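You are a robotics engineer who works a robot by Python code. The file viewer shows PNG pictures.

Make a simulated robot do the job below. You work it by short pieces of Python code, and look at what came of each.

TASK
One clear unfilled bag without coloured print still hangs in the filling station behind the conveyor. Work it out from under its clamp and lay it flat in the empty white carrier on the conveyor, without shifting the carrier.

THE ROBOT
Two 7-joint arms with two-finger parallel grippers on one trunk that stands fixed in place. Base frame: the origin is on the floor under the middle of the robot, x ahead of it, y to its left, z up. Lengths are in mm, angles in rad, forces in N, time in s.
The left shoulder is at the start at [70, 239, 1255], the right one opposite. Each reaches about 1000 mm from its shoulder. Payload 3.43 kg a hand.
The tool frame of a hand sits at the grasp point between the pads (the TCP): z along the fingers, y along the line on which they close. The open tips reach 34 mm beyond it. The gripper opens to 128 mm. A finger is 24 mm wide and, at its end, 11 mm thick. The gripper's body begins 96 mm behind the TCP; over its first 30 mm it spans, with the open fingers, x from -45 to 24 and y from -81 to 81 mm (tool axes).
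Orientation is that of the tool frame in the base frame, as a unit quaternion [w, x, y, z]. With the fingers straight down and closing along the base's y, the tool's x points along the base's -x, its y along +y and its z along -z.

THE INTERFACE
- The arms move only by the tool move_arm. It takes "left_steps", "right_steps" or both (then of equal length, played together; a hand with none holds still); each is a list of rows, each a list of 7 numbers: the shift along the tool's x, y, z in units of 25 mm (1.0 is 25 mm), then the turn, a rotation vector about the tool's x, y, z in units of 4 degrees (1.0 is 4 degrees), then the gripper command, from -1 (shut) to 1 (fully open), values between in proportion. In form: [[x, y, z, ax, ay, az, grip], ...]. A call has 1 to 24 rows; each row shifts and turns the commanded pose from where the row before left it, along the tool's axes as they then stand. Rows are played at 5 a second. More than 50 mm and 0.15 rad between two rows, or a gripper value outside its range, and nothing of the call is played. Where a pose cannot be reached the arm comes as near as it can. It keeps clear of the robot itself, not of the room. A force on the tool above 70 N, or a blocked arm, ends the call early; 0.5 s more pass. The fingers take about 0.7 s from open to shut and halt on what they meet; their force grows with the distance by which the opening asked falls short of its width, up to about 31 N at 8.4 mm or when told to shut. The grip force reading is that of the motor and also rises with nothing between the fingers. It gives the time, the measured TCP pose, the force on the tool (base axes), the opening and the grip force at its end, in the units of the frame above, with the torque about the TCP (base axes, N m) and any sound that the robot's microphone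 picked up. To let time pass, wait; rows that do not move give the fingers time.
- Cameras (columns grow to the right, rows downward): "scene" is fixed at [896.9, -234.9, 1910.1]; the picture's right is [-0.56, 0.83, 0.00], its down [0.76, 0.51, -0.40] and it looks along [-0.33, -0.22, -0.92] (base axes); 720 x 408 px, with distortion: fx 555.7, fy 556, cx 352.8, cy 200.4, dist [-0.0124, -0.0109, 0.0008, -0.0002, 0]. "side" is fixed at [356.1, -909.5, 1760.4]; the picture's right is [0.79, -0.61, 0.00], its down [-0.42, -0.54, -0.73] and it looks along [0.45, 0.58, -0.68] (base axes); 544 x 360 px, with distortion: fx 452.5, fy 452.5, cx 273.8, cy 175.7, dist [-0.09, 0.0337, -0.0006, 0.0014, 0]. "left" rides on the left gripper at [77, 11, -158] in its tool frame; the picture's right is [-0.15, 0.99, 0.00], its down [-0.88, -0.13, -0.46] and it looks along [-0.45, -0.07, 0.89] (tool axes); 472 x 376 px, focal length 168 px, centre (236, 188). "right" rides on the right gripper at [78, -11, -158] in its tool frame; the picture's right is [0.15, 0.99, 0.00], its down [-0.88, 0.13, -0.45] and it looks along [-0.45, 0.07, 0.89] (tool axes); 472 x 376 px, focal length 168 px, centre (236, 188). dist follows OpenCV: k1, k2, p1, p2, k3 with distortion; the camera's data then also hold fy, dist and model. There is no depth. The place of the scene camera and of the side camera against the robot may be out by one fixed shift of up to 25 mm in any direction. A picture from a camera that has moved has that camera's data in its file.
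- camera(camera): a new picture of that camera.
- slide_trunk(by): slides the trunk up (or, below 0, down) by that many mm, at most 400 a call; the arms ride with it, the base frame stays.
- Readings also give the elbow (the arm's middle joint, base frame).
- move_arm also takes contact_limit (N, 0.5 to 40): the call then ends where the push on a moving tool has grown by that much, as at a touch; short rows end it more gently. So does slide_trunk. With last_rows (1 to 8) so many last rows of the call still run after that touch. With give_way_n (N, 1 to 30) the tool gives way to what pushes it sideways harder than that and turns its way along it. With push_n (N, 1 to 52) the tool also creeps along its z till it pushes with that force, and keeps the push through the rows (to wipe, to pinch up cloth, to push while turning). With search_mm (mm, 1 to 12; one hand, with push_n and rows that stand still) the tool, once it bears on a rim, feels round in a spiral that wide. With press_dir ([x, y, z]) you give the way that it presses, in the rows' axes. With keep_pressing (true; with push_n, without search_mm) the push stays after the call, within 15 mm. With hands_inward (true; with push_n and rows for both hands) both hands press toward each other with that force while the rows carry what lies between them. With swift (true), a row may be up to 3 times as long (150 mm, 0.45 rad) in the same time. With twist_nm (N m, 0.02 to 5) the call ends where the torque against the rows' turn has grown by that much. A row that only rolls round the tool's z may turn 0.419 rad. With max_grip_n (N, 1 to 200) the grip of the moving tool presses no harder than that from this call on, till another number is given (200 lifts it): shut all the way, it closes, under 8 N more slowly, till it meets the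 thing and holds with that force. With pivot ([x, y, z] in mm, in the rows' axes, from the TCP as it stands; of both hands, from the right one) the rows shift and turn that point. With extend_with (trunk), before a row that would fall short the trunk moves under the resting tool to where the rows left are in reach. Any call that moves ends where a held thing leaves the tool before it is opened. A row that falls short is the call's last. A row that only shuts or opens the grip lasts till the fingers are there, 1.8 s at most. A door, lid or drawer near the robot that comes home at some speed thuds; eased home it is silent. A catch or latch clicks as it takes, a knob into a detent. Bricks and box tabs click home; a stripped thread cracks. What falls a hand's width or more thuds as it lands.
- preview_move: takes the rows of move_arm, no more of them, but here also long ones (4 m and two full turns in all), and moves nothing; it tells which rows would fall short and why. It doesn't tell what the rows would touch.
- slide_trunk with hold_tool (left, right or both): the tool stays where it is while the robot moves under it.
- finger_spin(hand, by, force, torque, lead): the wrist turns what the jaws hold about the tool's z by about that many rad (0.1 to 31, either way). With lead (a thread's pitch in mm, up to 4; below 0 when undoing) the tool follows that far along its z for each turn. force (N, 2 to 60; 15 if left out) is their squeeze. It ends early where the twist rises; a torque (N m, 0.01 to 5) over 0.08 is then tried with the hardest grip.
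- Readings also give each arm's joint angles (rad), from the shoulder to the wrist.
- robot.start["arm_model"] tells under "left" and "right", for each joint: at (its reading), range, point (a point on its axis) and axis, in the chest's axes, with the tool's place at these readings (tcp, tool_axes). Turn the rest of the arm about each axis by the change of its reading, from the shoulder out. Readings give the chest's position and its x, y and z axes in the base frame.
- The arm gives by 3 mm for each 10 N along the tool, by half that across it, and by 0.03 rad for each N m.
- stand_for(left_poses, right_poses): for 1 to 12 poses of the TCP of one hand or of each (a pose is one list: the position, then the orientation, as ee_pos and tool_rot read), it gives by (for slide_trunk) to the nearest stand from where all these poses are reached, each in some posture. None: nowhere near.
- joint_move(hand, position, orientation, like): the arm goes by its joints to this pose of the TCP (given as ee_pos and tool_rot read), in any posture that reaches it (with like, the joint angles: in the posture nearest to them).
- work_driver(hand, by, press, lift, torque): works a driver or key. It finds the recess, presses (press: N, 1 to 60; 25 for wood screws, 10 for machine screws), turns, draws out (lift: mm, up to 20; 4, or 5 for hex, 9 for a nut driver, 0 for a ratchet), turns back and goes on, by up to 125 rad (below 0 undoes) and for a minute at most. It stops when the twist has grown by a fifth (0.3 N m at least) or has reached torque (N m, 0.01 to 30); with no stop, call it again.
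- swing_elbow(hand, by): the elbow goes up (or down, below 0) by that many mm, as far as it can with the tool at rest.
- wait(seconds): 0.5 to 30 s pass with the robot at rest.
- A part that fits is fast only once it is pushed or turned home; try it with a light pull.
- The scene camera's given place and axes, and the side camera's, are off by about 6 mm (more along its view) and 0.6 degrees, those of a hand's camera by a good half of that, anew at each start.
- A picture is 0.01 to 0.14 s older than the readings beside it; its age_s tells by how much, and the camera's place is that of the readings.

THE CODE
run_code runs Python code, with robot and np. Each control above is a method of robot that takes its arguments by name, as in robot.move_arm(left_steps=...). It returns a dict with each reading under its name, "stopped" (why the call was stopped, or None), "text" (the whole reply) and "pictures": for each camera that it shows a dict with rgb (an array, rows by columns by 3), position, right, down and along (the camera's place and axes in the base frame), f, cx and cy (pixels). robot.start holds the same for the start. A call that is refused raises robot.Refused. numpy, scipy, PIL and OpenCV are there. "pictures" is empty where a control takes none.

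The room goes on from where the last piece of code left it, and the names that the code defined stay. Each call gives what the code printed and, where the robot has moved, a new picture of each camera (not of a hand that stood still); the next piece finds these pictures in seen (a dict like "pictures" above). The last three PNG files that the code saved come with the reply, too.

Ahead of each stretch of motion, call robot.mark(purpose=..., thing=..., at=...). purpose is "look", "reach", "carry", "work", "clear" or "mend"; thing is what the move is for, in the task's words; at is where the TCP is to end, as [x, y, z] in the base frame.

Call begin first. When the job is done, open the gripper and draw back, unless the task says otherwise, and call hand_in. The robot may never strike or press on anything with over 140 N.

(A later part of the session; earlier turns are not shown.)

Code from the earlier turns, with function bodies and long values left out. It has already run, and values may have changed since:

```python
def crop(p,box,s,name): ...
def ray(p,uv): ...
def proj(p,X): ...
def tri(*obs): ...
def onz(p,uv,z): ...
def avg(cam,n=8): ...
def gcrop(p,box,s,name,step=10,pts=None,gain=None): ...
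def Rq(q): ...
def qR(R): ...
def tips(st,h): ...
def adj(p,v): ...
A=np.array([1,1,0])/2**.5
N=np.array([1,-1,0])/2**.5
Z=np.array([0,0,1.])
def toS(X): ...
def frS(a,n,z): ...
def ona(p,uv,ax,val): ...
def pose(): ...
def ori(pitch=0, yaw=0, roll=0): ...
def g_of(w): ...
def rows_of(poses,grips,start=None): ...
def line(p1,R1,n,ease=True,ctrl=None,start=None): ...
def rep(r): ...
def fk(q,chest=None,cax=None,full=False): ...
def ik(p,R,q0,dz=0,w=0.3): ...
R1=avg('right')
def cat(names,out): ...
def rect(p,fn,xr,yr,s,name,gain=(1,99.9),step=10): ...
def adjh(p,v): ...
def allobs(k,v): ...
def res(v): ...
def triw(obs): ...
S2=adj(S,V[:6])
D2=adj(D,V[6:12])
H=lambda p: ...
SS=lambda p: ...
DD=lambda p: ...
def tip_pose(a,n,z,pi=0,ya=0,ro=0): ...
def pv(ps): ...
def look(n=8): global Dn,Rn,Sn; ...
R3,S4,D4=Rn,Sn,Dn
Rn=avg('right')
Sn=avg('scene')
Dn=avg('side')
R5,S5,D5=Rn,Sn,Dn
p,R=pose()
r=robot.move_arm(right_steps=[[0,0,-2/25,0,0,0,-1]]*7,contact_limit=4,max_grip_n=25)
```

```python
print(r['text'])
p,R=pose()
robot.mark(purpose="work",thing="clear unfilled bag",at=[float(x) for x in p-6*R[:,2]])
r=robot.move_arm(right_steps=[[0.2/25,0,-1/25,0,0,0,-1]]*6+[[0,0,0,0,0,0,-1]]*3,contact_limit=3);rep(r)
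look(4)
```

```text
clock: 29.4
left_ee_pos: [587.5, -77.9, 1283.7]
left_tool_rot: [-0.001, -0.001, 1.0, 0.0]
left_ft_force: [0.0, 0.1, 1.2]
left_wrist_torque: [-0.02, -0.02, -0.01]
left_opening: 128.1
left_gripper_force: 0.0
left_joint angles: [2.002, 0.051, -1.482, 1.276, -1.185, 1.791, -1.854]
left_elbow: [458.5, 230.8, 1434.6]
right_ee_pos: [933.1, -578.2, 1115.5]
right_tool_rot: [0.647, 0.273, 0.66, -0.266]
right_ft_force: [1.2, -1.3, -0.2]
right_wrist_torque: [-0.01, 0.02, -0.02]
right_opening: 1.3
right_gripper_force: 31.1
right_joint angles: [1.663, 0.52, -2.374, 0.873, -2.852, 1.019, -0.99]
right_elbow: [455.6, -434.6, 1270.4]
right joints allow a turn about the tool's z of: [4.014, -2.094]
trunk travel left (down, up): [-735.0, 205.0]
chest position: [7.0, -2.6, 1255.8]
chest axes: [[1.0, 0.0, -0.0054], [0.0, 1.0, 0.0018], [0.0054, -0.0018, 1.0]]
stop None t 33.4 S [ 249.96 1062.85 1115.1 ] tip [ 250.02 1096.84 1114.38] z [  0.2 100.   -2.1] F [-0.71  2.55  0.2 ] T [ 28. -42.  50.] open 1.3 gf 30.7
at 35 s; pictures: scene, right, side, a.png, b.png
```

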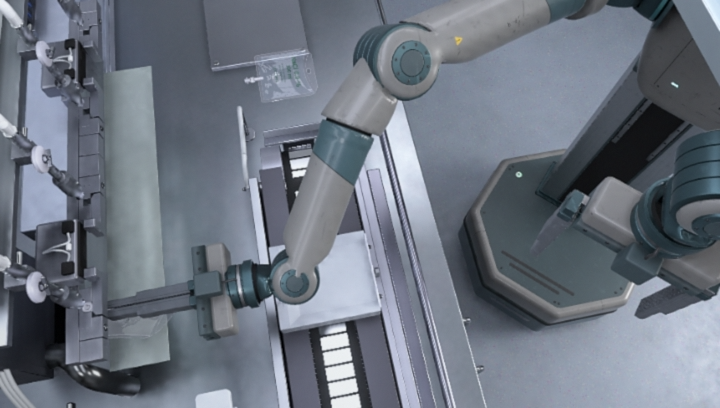

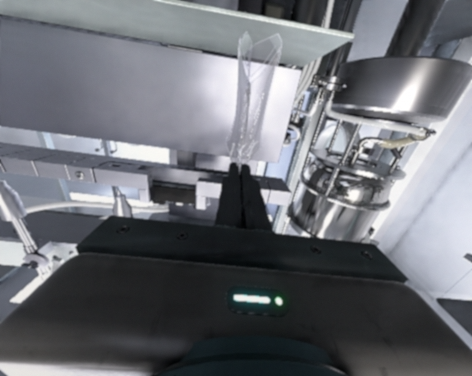

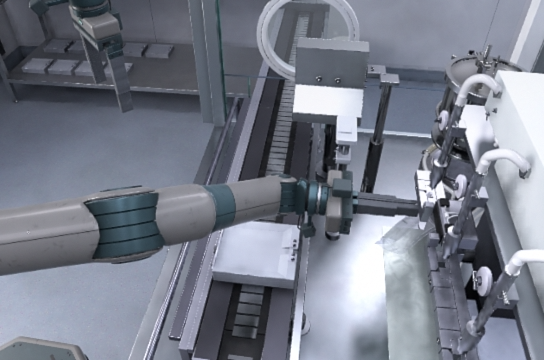

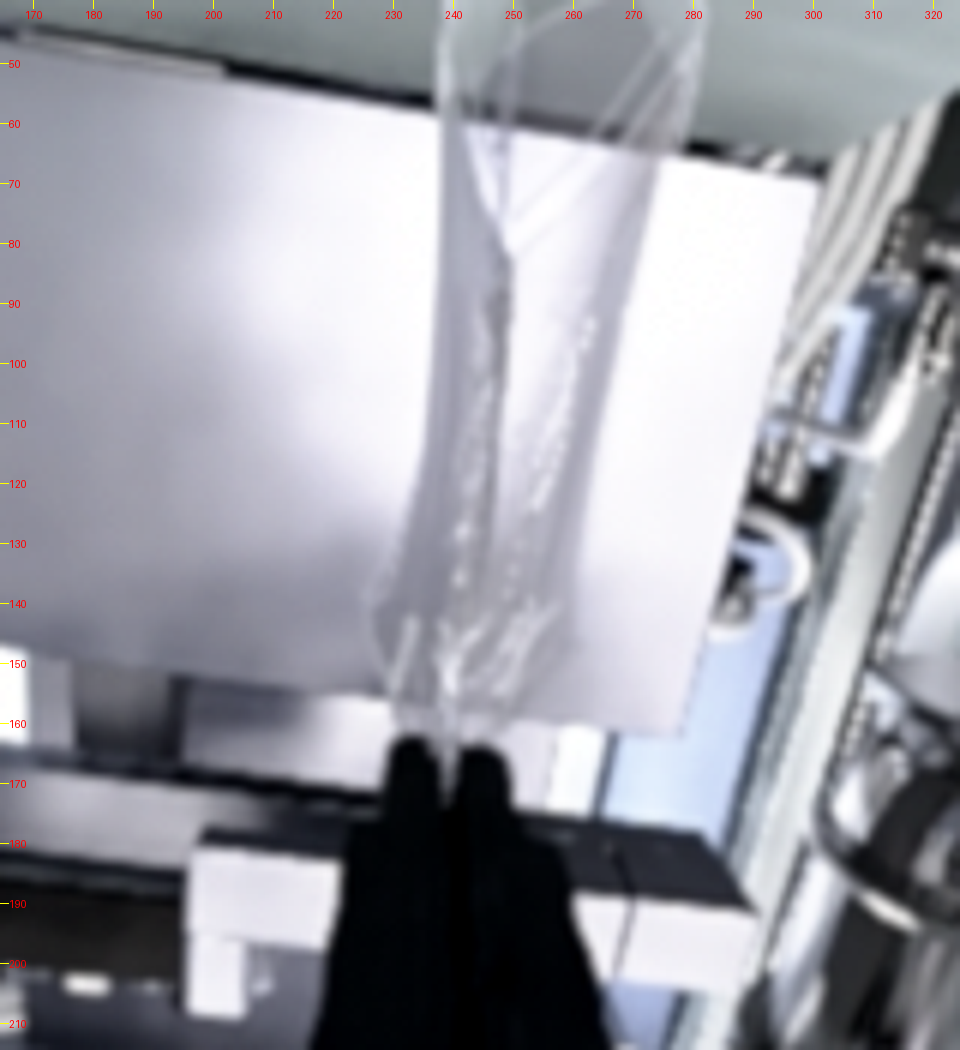

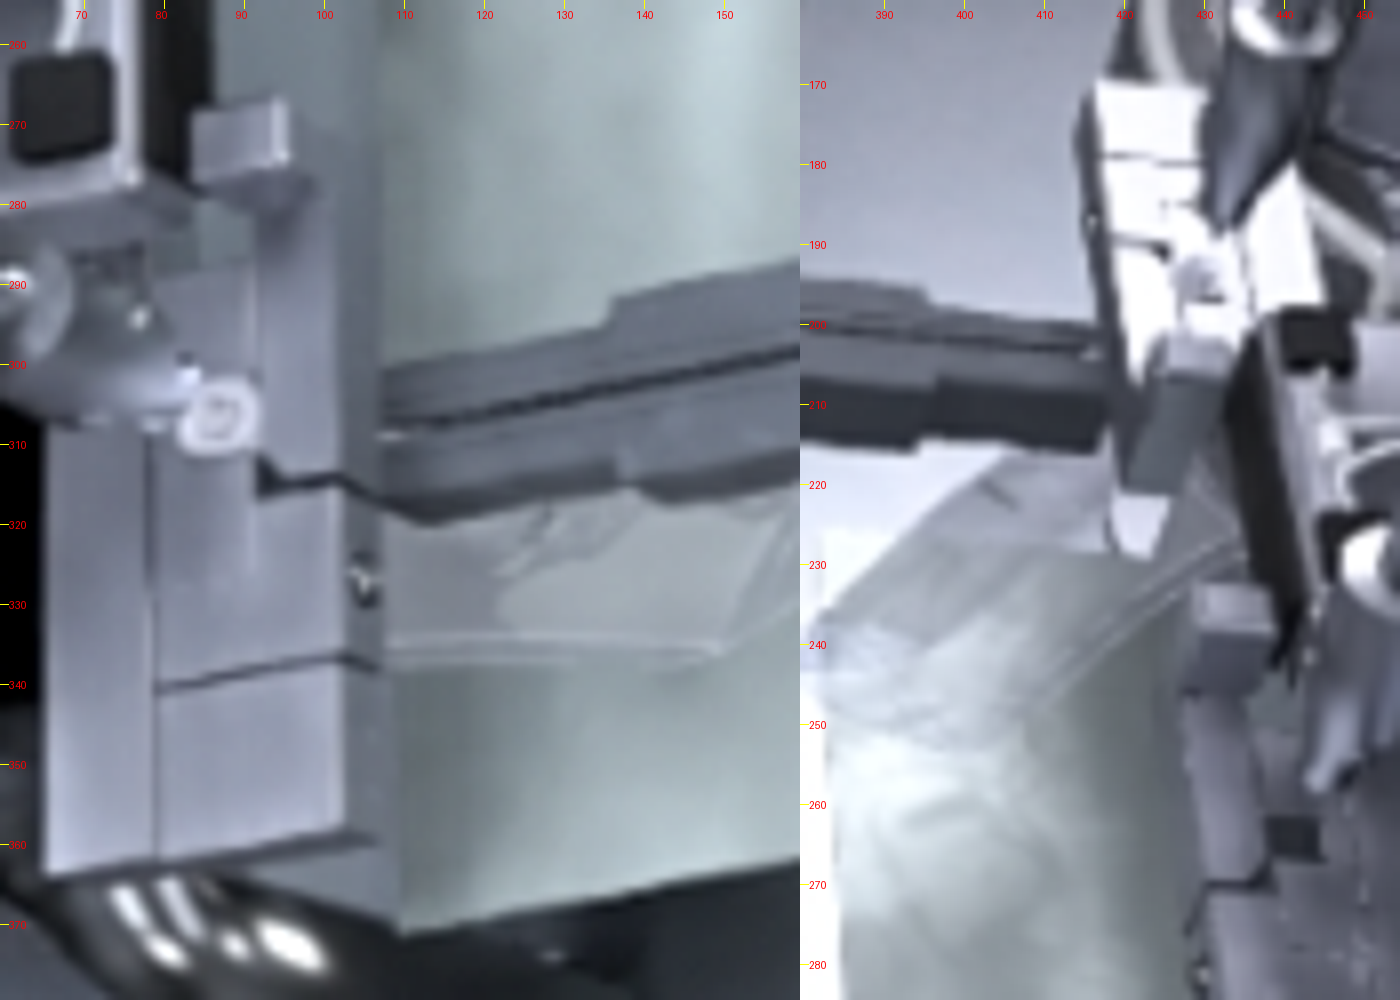

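```python
Sn=avg('scene');Dn=avg('side')
nm=[]
for i,s in enumerate((S4,S5,Sn)):
    gcrop(s,(74,294,100,320),16,f'c{i}.png',step=5);nm.append(f'c{i}.png')
cat(nm,'a.png')
for i,s in enumerate((D4,D5,Dn)):
    gcrop(s,(416,180,442,206),16,f'c{i}.png',step=5)
cat(nm,'b.png')
gcrop(Dn,(360,170,460,280),9,'c.png')
```

```text
at 42 s; pictures: a.png, b.png, c.png
```

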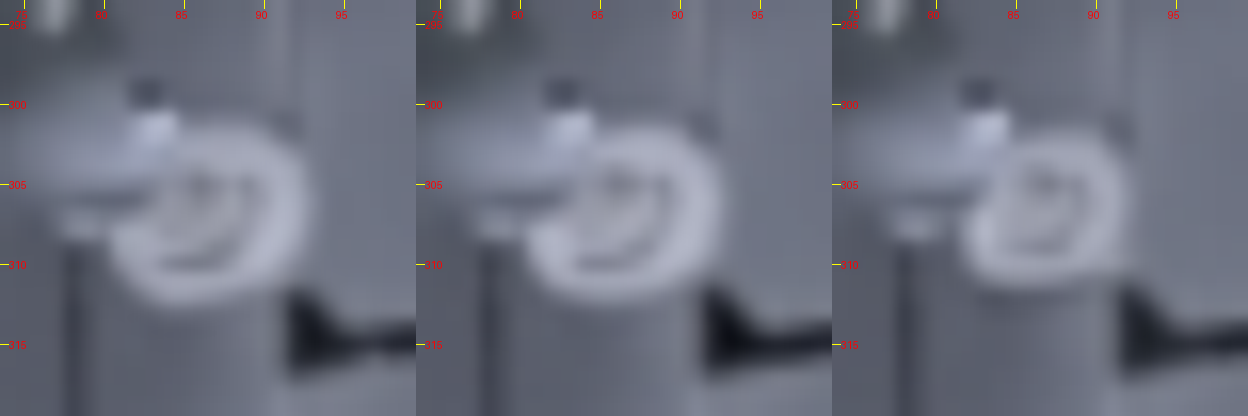

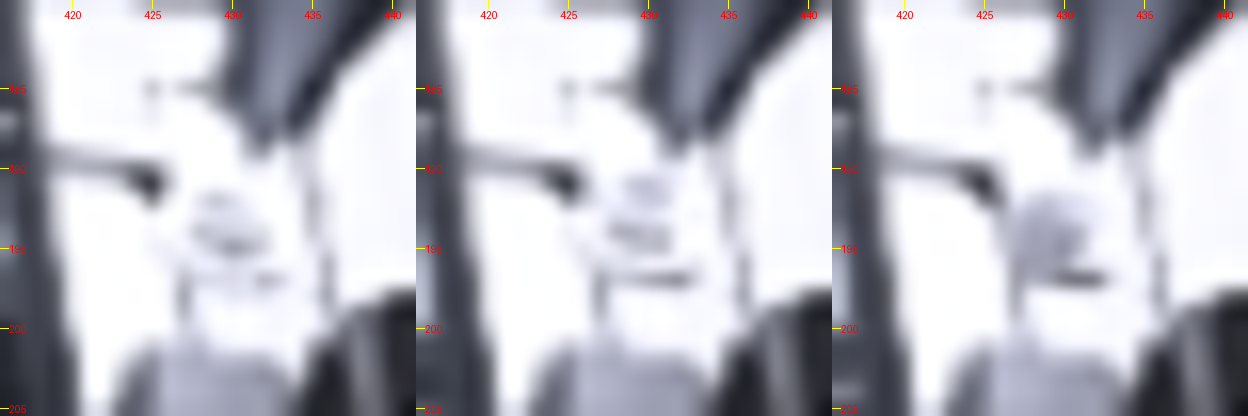

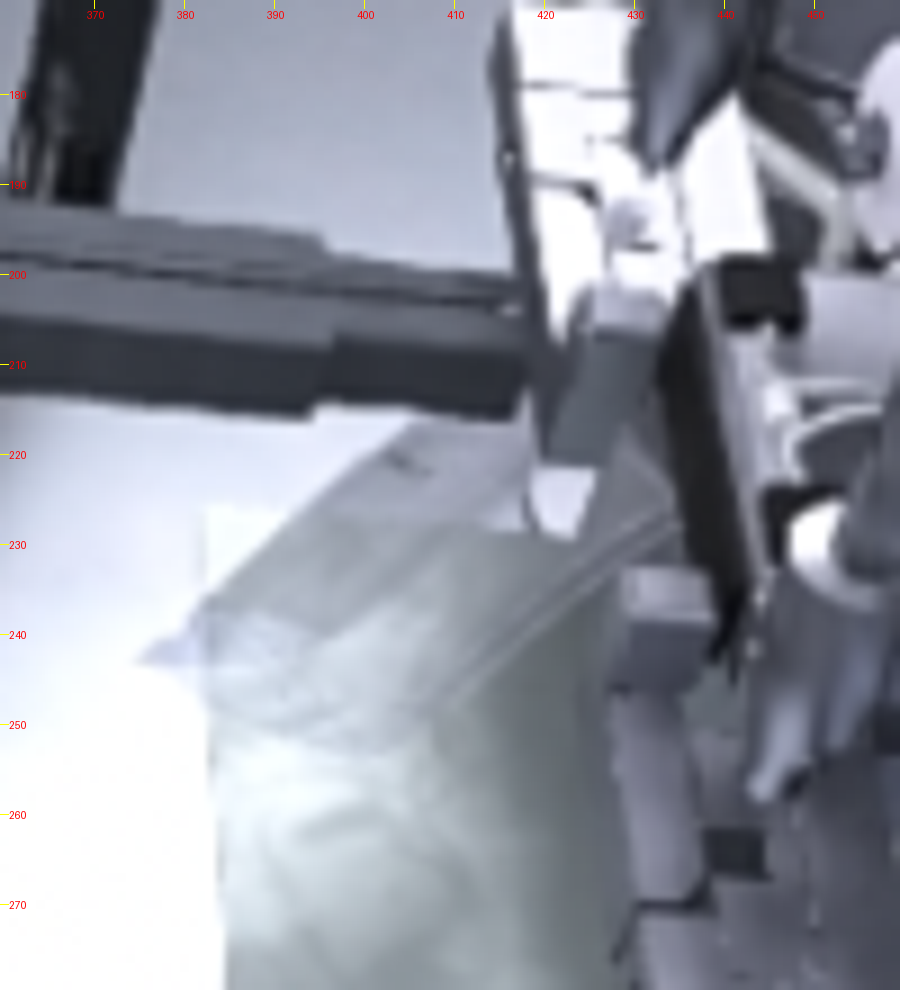

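```python
p,R=pose()
p1=p+frS(0,-1,-16)
robot.mark(purpose="work",thing="clear unfilled bag",at=[float(x) for x in p1])
r=robot.move_arm(right_steps=rows_of(line(p1,R,8,ease=False),[-1]*8),contact_limit=6);rep(r)
def look(n=4):
    global Rn,Sn,Dn
    Rn=avg('right',n);Sn=avg('scene',n);Dn=avg('side',n)
    gcrop(Rn,(165,10,325,215),5,'a.png',gain=(1,100))
    gcrop(Sn,(65,265,190,375),7,'c1.png',gain=(1,99.9));gcrop(Dn,(355,170,450,285),7,'c2.png');cat(['c1.png','c2.png'],'b.png')
look()
```

```text
stop None t 44.1 S [ 250.03 1058.96 1098.8 ] tip [ 250.14 1092.96 1098.09] z [  0.3 100.   -2.1] F [ 0.   -1.13 -0.4 ] T [-35.  -7. -30.] open 1.3 gf 31.1
at 46 s; pictures: scene, right, side, a.png, b.png
```

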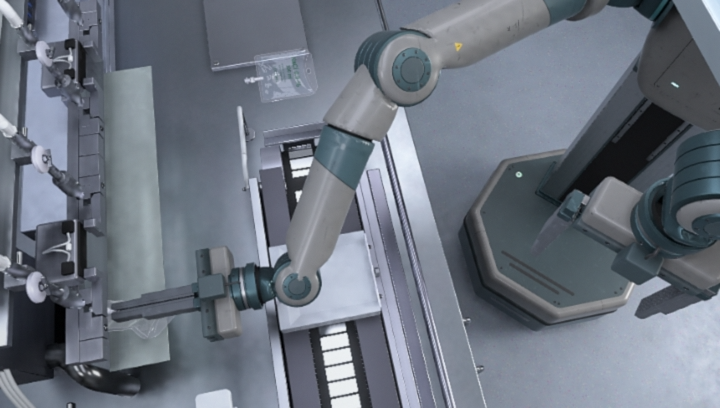

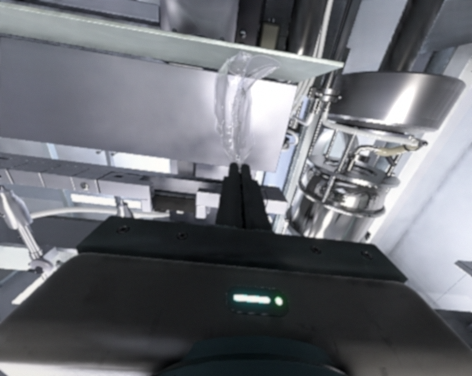

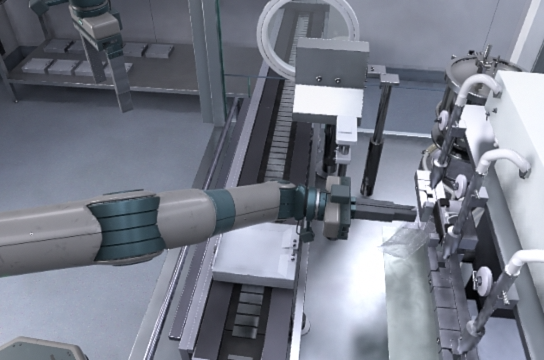

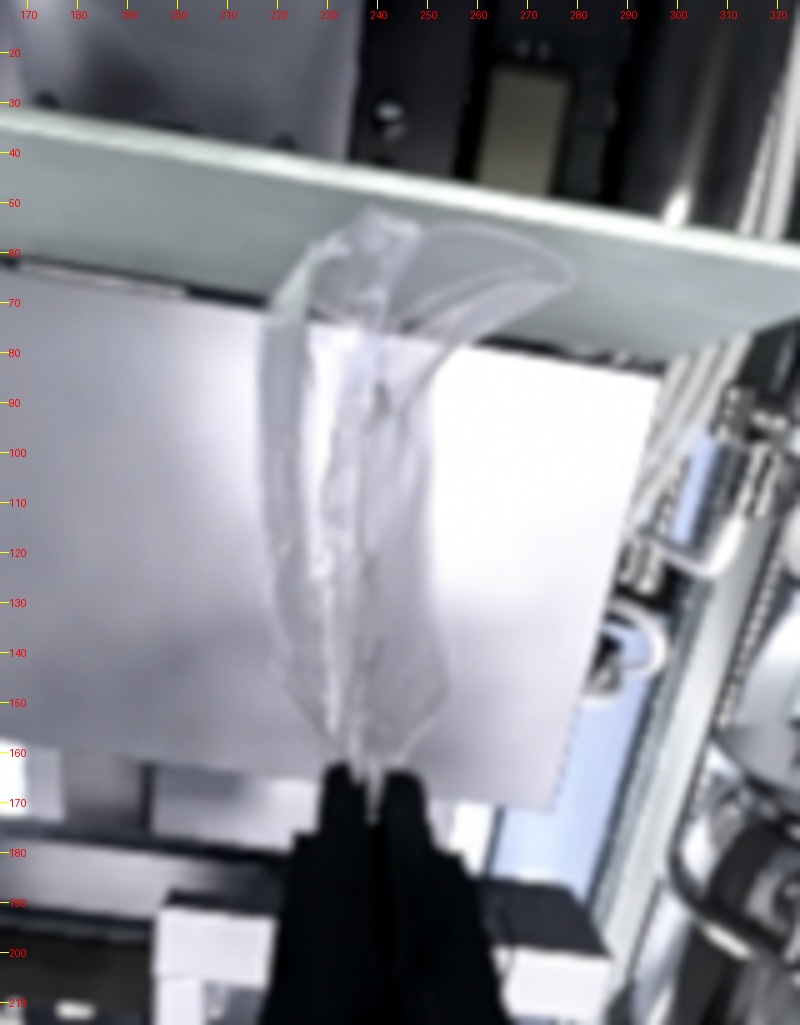

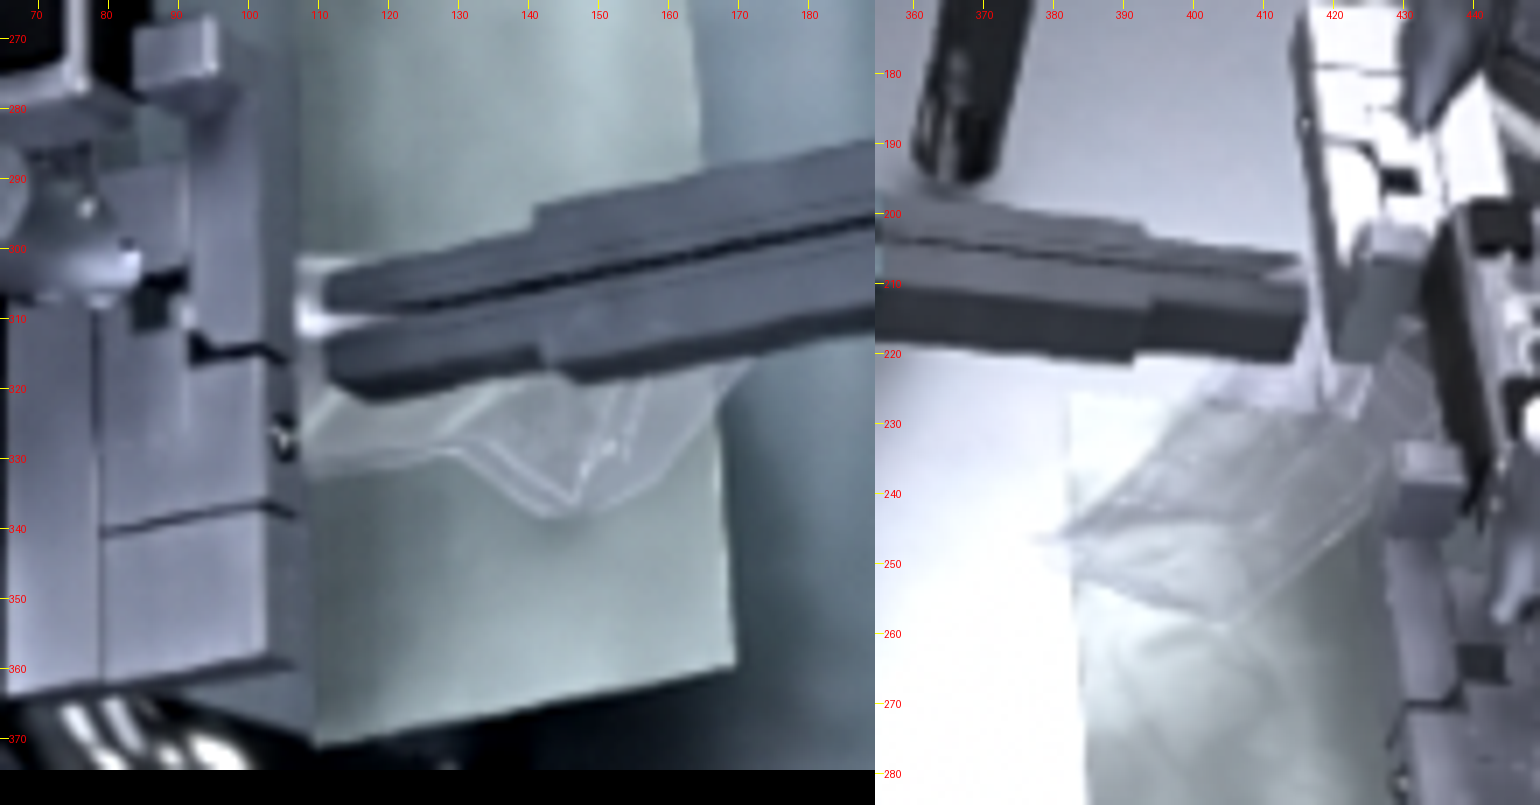

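```python
def tip_path(keys,ns):
    # keys: (a,n,z,pitch,yaw,roll) of the fingertips
    out=[]
    for k0,k1,n in zip(keys[:-1],keys[1:],ns):
        for i in range(1,n+1): out.append(tip_pose(*(np.array(k0,float)+(np.array(k1)-np.array(k0))*i/n)))
    return out
ps=tip_path([(250.1,1093,1098.1,1.2),(250,1082,1091,6),(248,1050,1093,13)],[4,6])
rows=rows_of(ps,[-1]*10);print(pv(ps))
robot.mark(purpose="work",thing="clear unfilled bag",at=[float(x) for x in ps[-1][0]])
r=robot.move_arm(right_steps=rows,contact_limit=5);rep(r)
look()
```

```text
every row is in reach
stop None t 53.0 S [ 249.26 1018.73 1099.7 ] tip [ 249.14 1051.89 1092.2 ] z [ -0.3  97.5 -22.1] F [ 0.42  0.28 -0.2 ] T [-14.  -0. -20.] open 1.5 gf 30.9
at 55 s; pictures: scene, right, side, a.png, b.png
```

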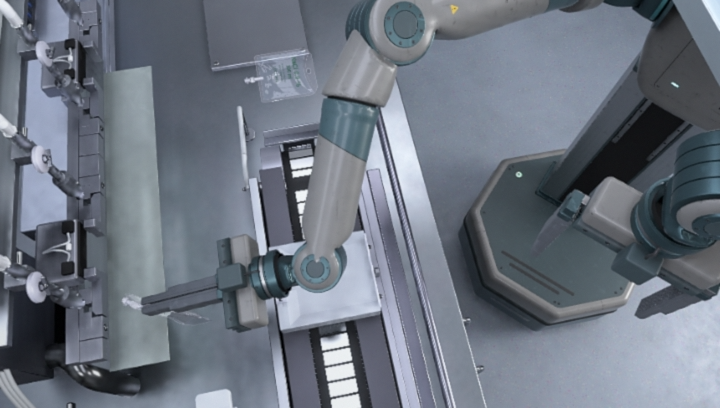

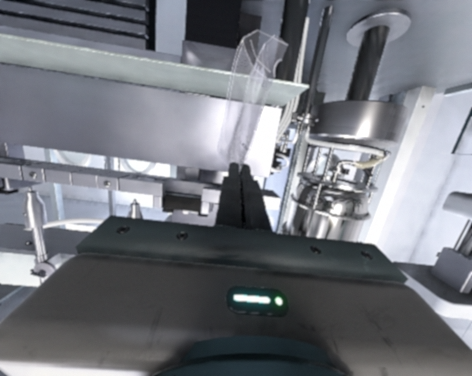

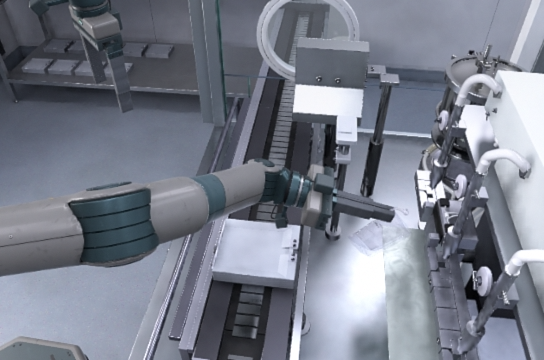

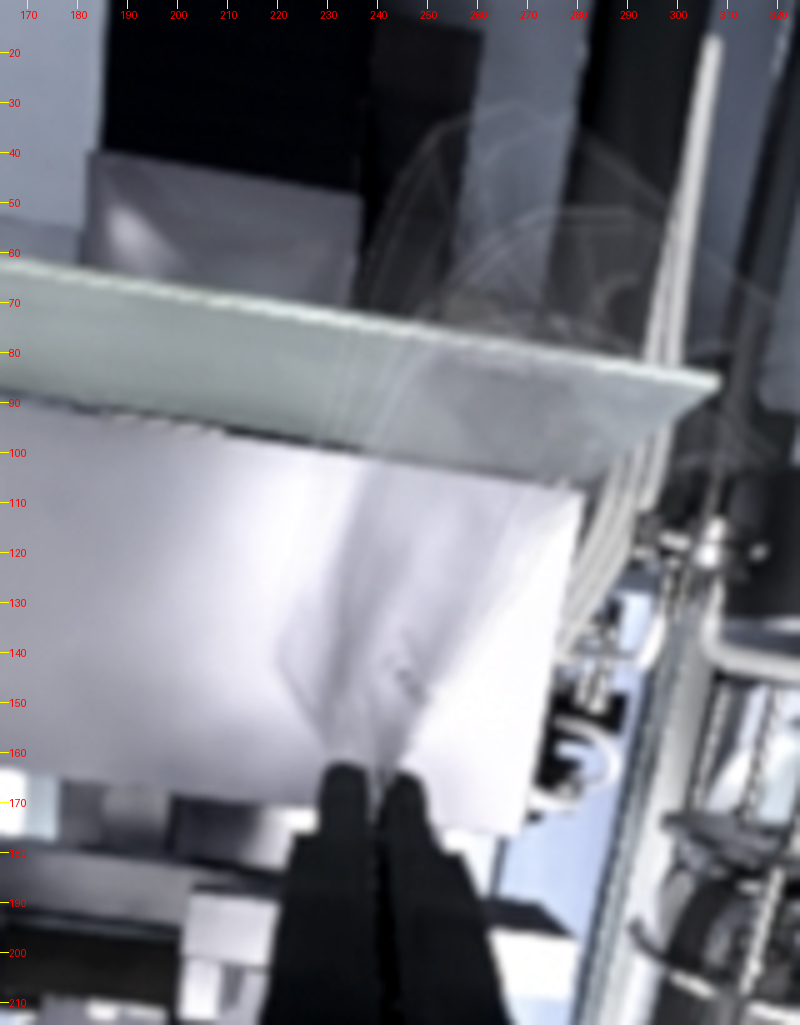

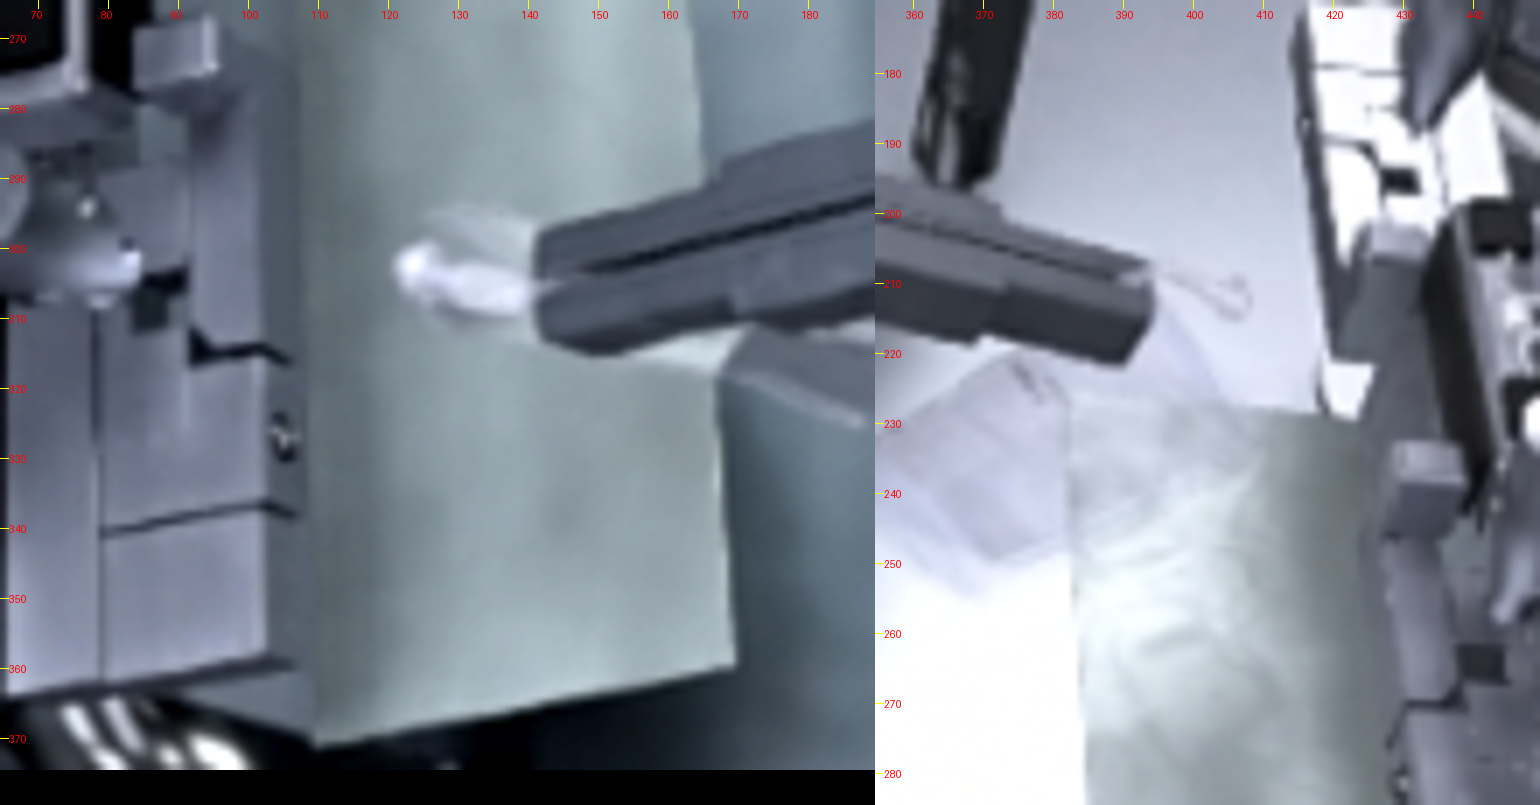

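```python
Rn=avg('right');Sn=avg('scene');Dn=avg('side')
gcrop(Rn,(190,10,340,185),6,'a.png',gain=(1,85))
gcrop(Sn,(110,280,230,350),10,'b.png',gain=(1,99.9));gcrop(Dn,(335,190,425,270),12,'c.png',gain=(15,100))
```

```text
at 63 s; pictures: a.png, b.png, c.png
```

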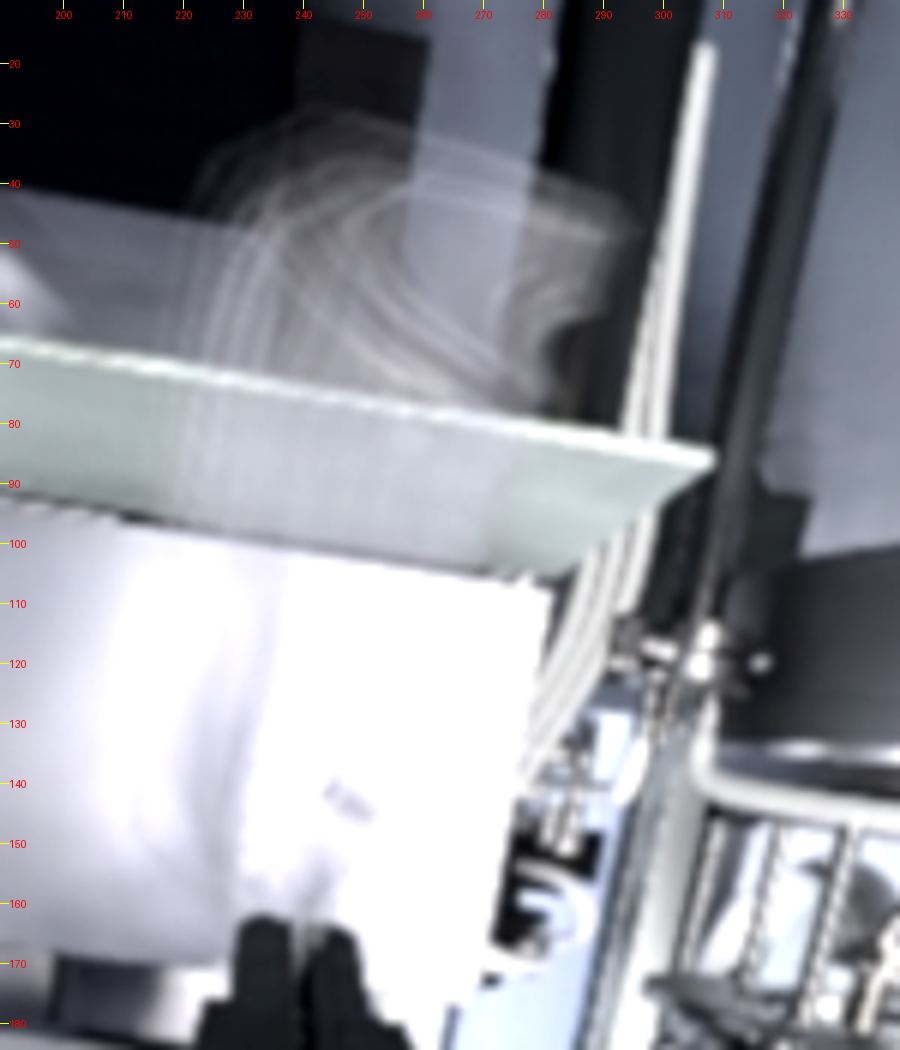

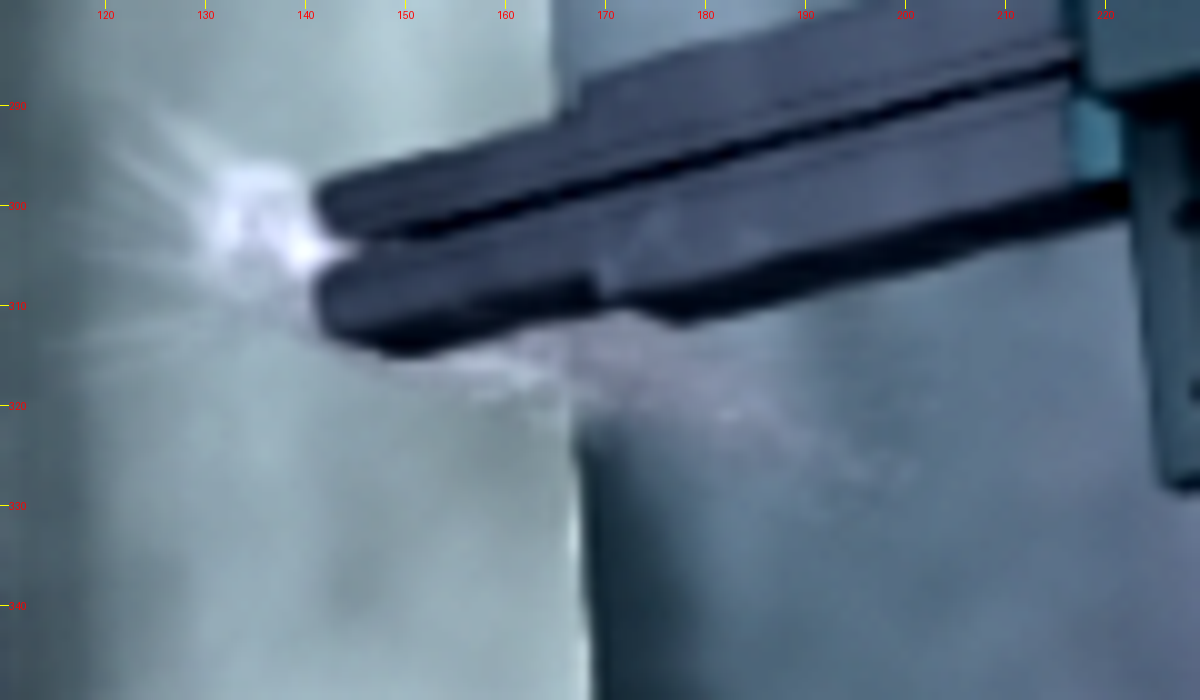

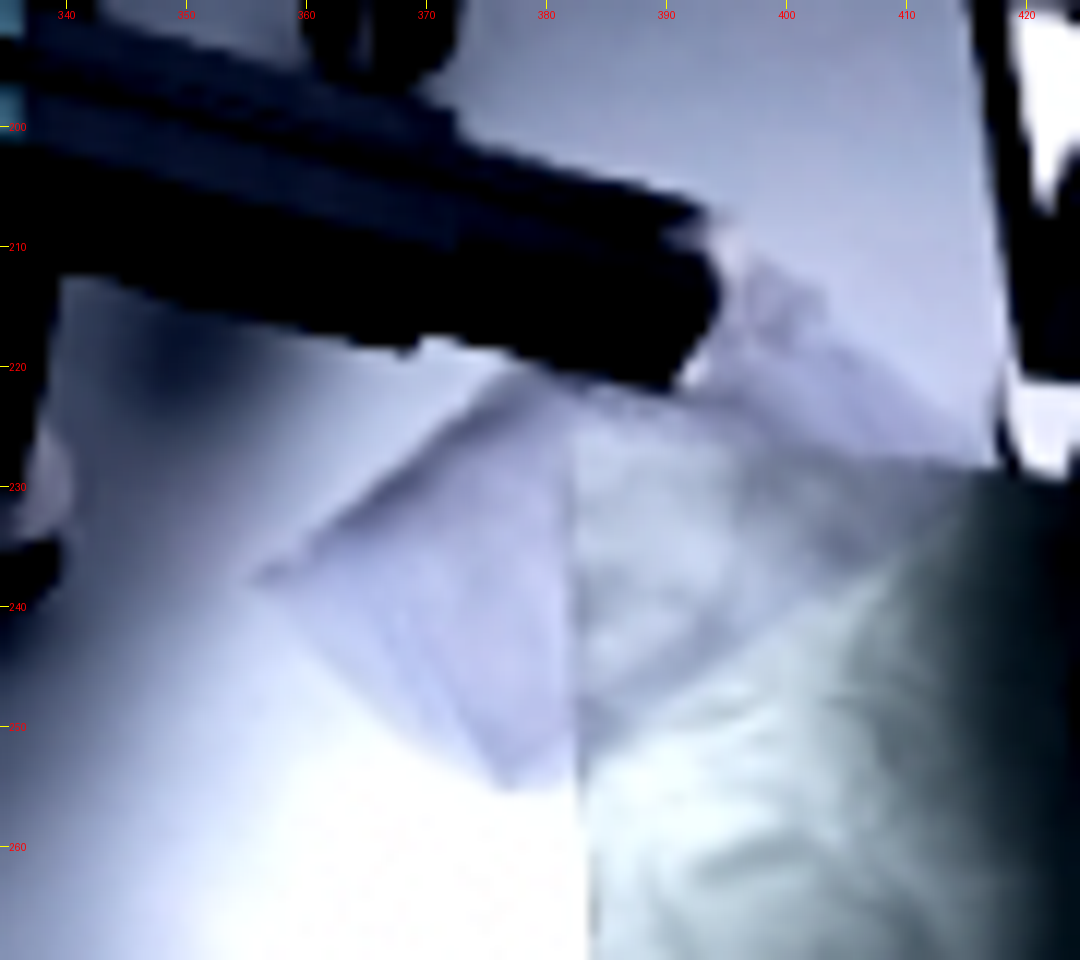

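```python
for uv in((355,238),(379,220),(377,255),(416,230),(393,209)):print(ona(D2,uv,A,252))
ps=tip_path([(249.1,1051.9,1092.2,12.8),(246,1030,1104,19),(238,970,1116,35),(228,900,1108,50),(223,855,1088,58),(222,842,1078,60)],[3,4,4,3,2])
rows=rows_of(ps,[-1]*len(ps));t=pv(ps);print(t,np.abs(rows).max(0))
assert 'every' in t
robot.mark(purpose="carry",thing="clear unfilled bag",at=[float(x) for x in ps[-1][0]])
r=robot.move_arm(right_steps=rows);rep(r)
def shots(n=3,rb=(130,0,370,200),sb=(240,205,400,345),db=(195,180,335,305)):
    global LS
    LS=[]
    for i in range(n):LS.append({c:robot.camera(camera=c)['pictures'][c] for c in('right','scene','side')})
    for c,b,o in(('right',rb,'a.png'),('scene',sb,'b.png'),('side',db,'c.png')):
        s=min(1800/n/(b[2]-b[0]),7)
        for i in range(n):gcrop(LS[i][c],b,s,f't{i}.png',step=20,gain=(8,100))
        cat([f't{i}.png' for i in range(n)],o)
shots()
```

```text
[ 252.    989.43 1004.52]
[ 252.   1029.73 1066.83]
[ 252.   1043.55  954.73]
[ 252.   1107.87 1047.13]
[ 252.   1051.36 1101.9 ]
every row is in reach [0.58 0.1  0.6  0.05 1.   0.04 1.  ]
stop None t 70.6 S [ 221.32  823.78 1107.  ] tip [ 221.36  840.77 1077.55] z [  0.1  50.  -86.6] F [-0.35 -0.49  0.2 ] T [-14. -42. -10.] open 0.0 gf 30.8
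at 72 s; pictures: scene, right, side, a.png, b.png, c.png
```

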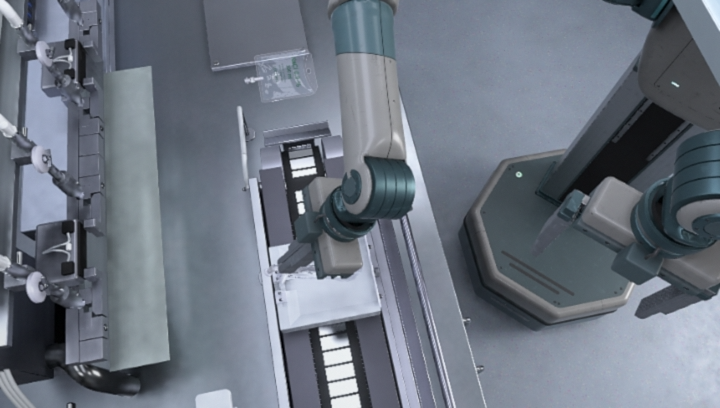

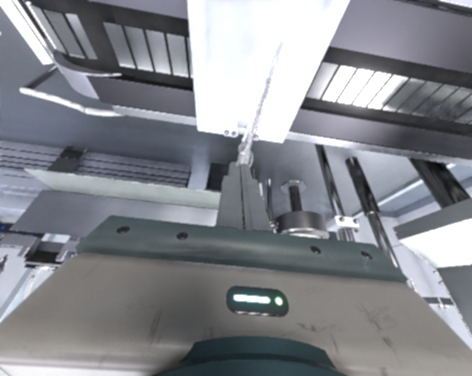

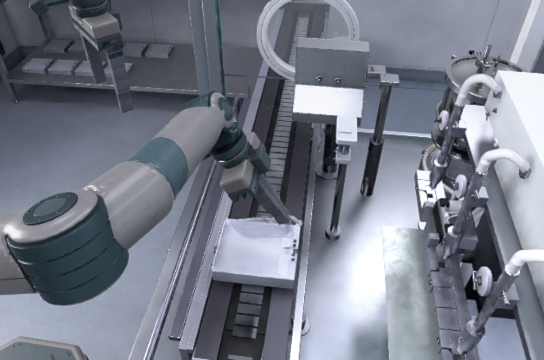

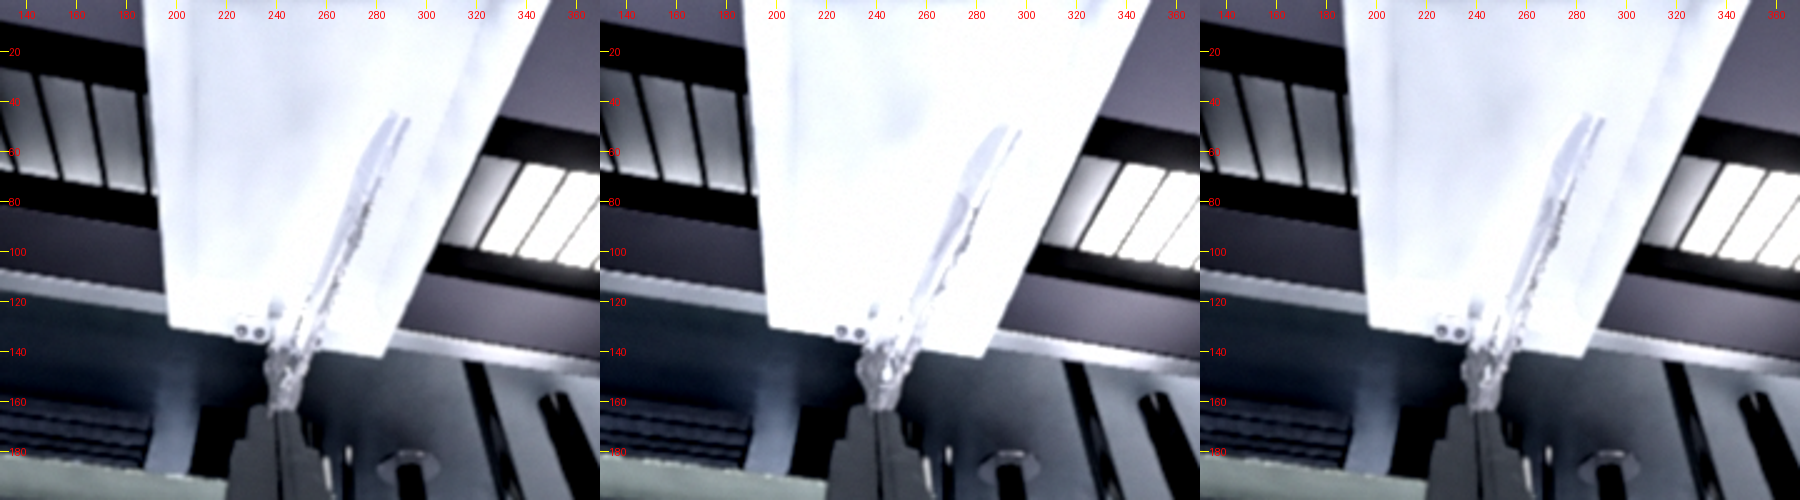

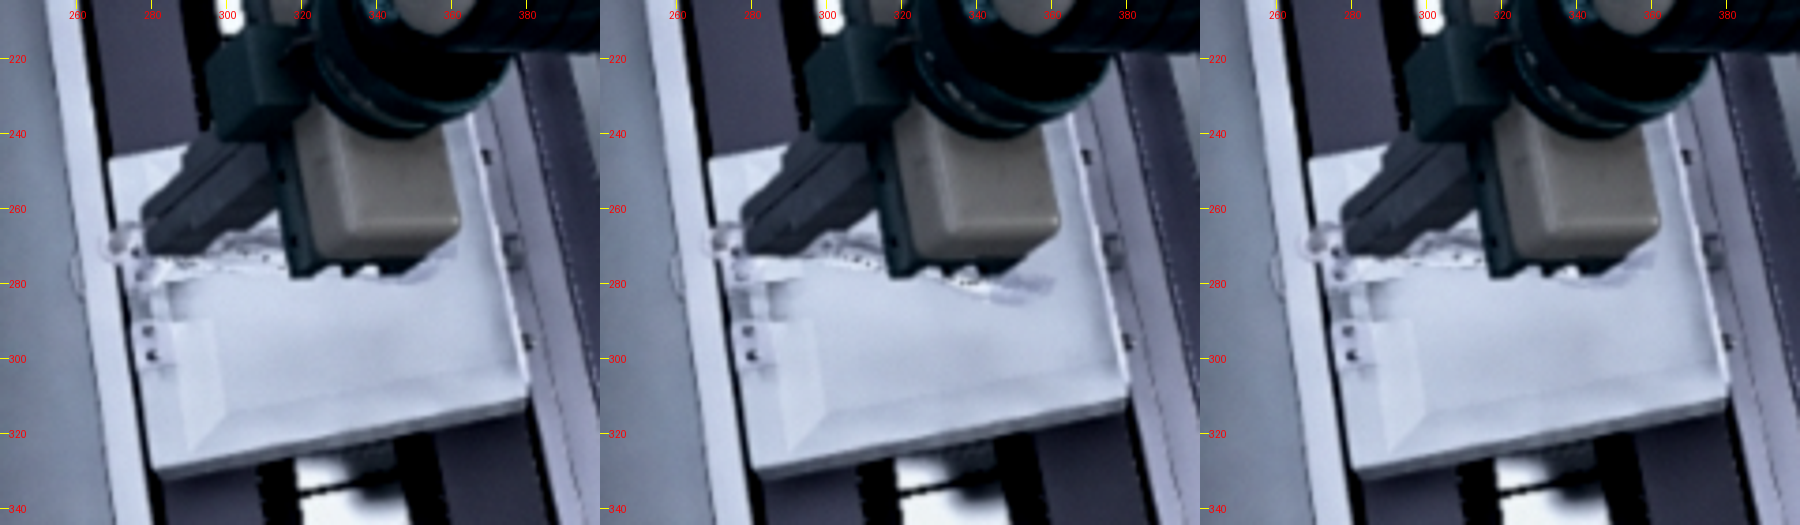

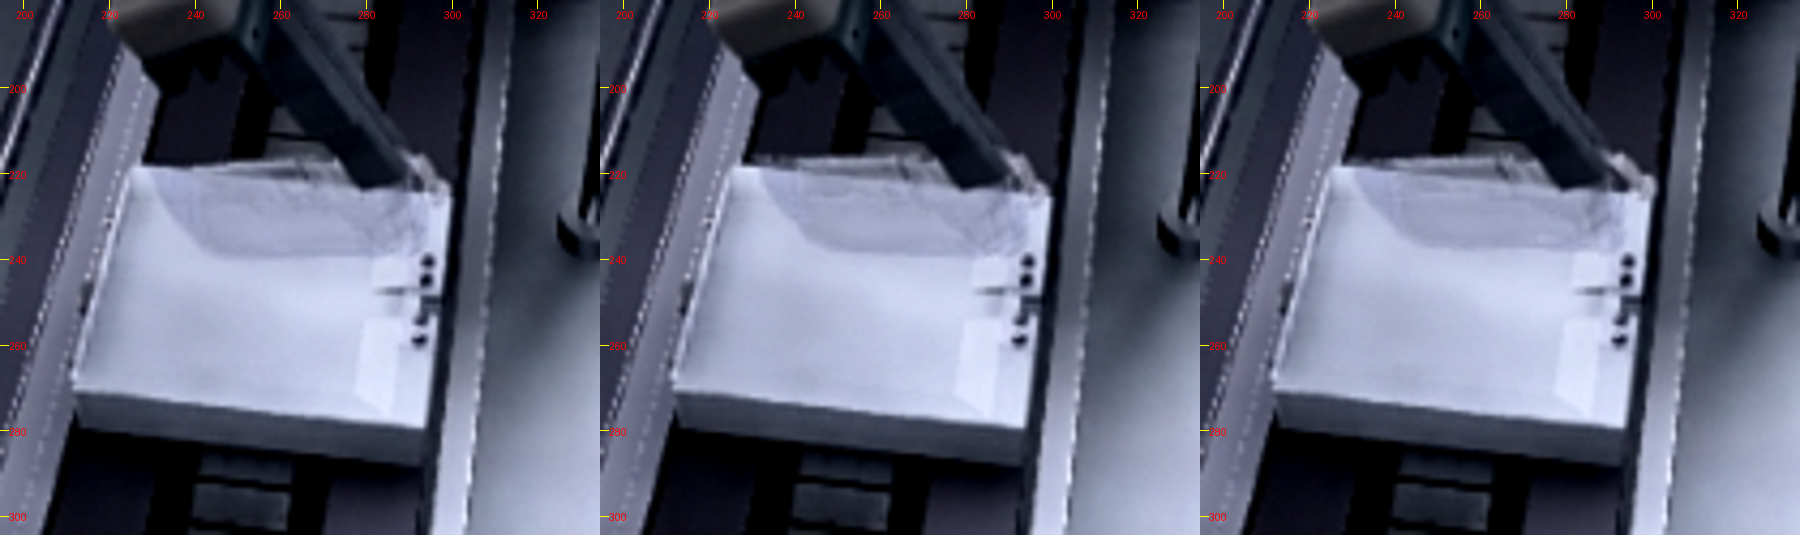

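```python
Hn=H(LS[0]['right'])
X,e=triw([(Hn,(290,45)),(D2,(230.5,218.5))]);print('spine end',toS(X),e,proj(S2,X))
X,e=triw([(Hn,(271,95)),(D2,(265,220.5))]);print('text',toS(X),e,proj(S2,X))
X,e=triw([(S2,(270.5,269.5)),(D2,(296.5,224))]);print('port',toS(X),e,proj(Hn,X))
for uv in((243,239),(270,240),(291,238)):
    for a in (225,235,245,255):
        X=ona(D2,uv,A,a);print(uv,X,proj(Hn,frS(*X)),proj(S2,frS(*X)))
for ob in ([(S2,(290.5,254.5)),(D2,(277,271.5)),(H(R1),(316,45.5))],[(S2,(299.7,314.5)),(D2,(282.5,232)),(H(R1),(370.5,75))],[(S2,(293.7,278.3)),(D2,(279.5,254)),(H(R1),(340.5,58))]):
    X,e=triw(ob);print('floor',toS(X),e)
print(ona(S2,(357,242),Z,964),ona(S2,(374,301),Z,964),ona(D2,(226,225.5),Z,964))
```

```text
spine end [ 244.45  724.47 1035.12] [array([0.2, 0.6]), array([-0.6,  0.5])] [[361.46 274.32]]
text [ 250.93  783.6  1011.33] [array([2.8, 6.5]), array([-6.6,  6.4])] [[326.57 288.82]]
port [ 218.96  865.07 1068.51] [array([-0.4,  0.1]), array([-0.5,  0. ])] [[235.15 177.75]]
(243, 239) [225.   754.29 997.49] [[257.75  63.69]] [[341.26 272.78]]
(243, 239) [235.   751.96 985.09] [[267.29  57.74]] [[343.77 280.16]]
(243, 239) [245.   749.62 972.69] [[276.29  52.12]] [[346.25 287.42]]
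(243, 239) [255.   747.28 960.29] [[284.79  46.81]] [[348.68 294.57]]
(270, 240) [ 225.    812.11 1003.33] [[247.87 115.68]] [[307.13 278.27]]
(270, 240) [235.   810.73 991.03] [[255.58 110.4 ]] [[309.39 285.77]]
(270, 240) [245.   809.35 978.73] [[262.89 105.39]] [[311.61 293.16]]
(270, 240) [255.   807.98 966.43] [[269.84 100.63]] [[313.8  300.43]]
(291, 238) [ 225.    856.02 1016.69] [[242.39 147.02]] [[280.11 281.08]]
(291, 238) [ 235.    855.37 1004.61] [[249.25 142.07]] [[282.18 288.74]]
(291, 238) [245.   854.73 992.53] [[255.78 137.36]] [[284.21 296.29]]
(291, 238) [255.   854.08 980.45] [[261.99 132.88]] [[286.21 303.72]]
floor [168.52 834.44 974.01] [array([-0.1, -0.2]), array([ 0.2, -0.1]), array([ 0.5, -0.4])]
floor [275.5  834.59 973.69] [array([ 0.3, -0.2]), array([0.6, 0. ]), array([ 0.5, -0.3])]
floor [212.4  834.64 974.29] [array([ 0.4, -0. ]), array([0.3, 0.4]), array([0.1, 0.6])]
[165.16 714.56 964.  ] [275.22 707.07 964.  ] [285.98 702.58 964.  ]
at 72 s; pictures: none, as the robot has not moved
```

```python
ps=tip_path([(221.4,840.8,1077.5,60,0),(222,837,1042,77,10)],[8])
rows=rows_of(ps,[-1]*len(ps));t=pv(ps+[tip_pose(222,837,980,80,10)]);print(t)
assert 'every' in t
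robot.mark(purpose="carry",thing="clear unfilled bag",at=[float(x) for x in ps[-1][0]])
r=robot.move_arm(right_steps=rows);rep(r)
r=robot.move_arm(right_steps=[[0,0,0,0,0,0,-1]]*2,max_grip_n=5);rep(r)
shots(2)
```

```text
every row is in reach
stop None t 78.2 S [ 219.34  831.13 1075.3 ] tip [ 220.76  838.7  1042.18] z [  4.2  22.2 -97.4] F [-0.42 -0.57 -0.4 ] T [  0.   0. -10.] open 0.0 gf 29.5
stop None t 78.8 S [ 219.63  830.85 1075.3 ] tip [ 221.04  838.41 1042.18] z [  4.2  22.2 -97.4] F [-0.35 -0.49 -0.5 ] T [  0.   0. -20.] open 0.0 gf 29.8
at 80 s; pictures: scene, right, side, a.png, b.png, c.png
```

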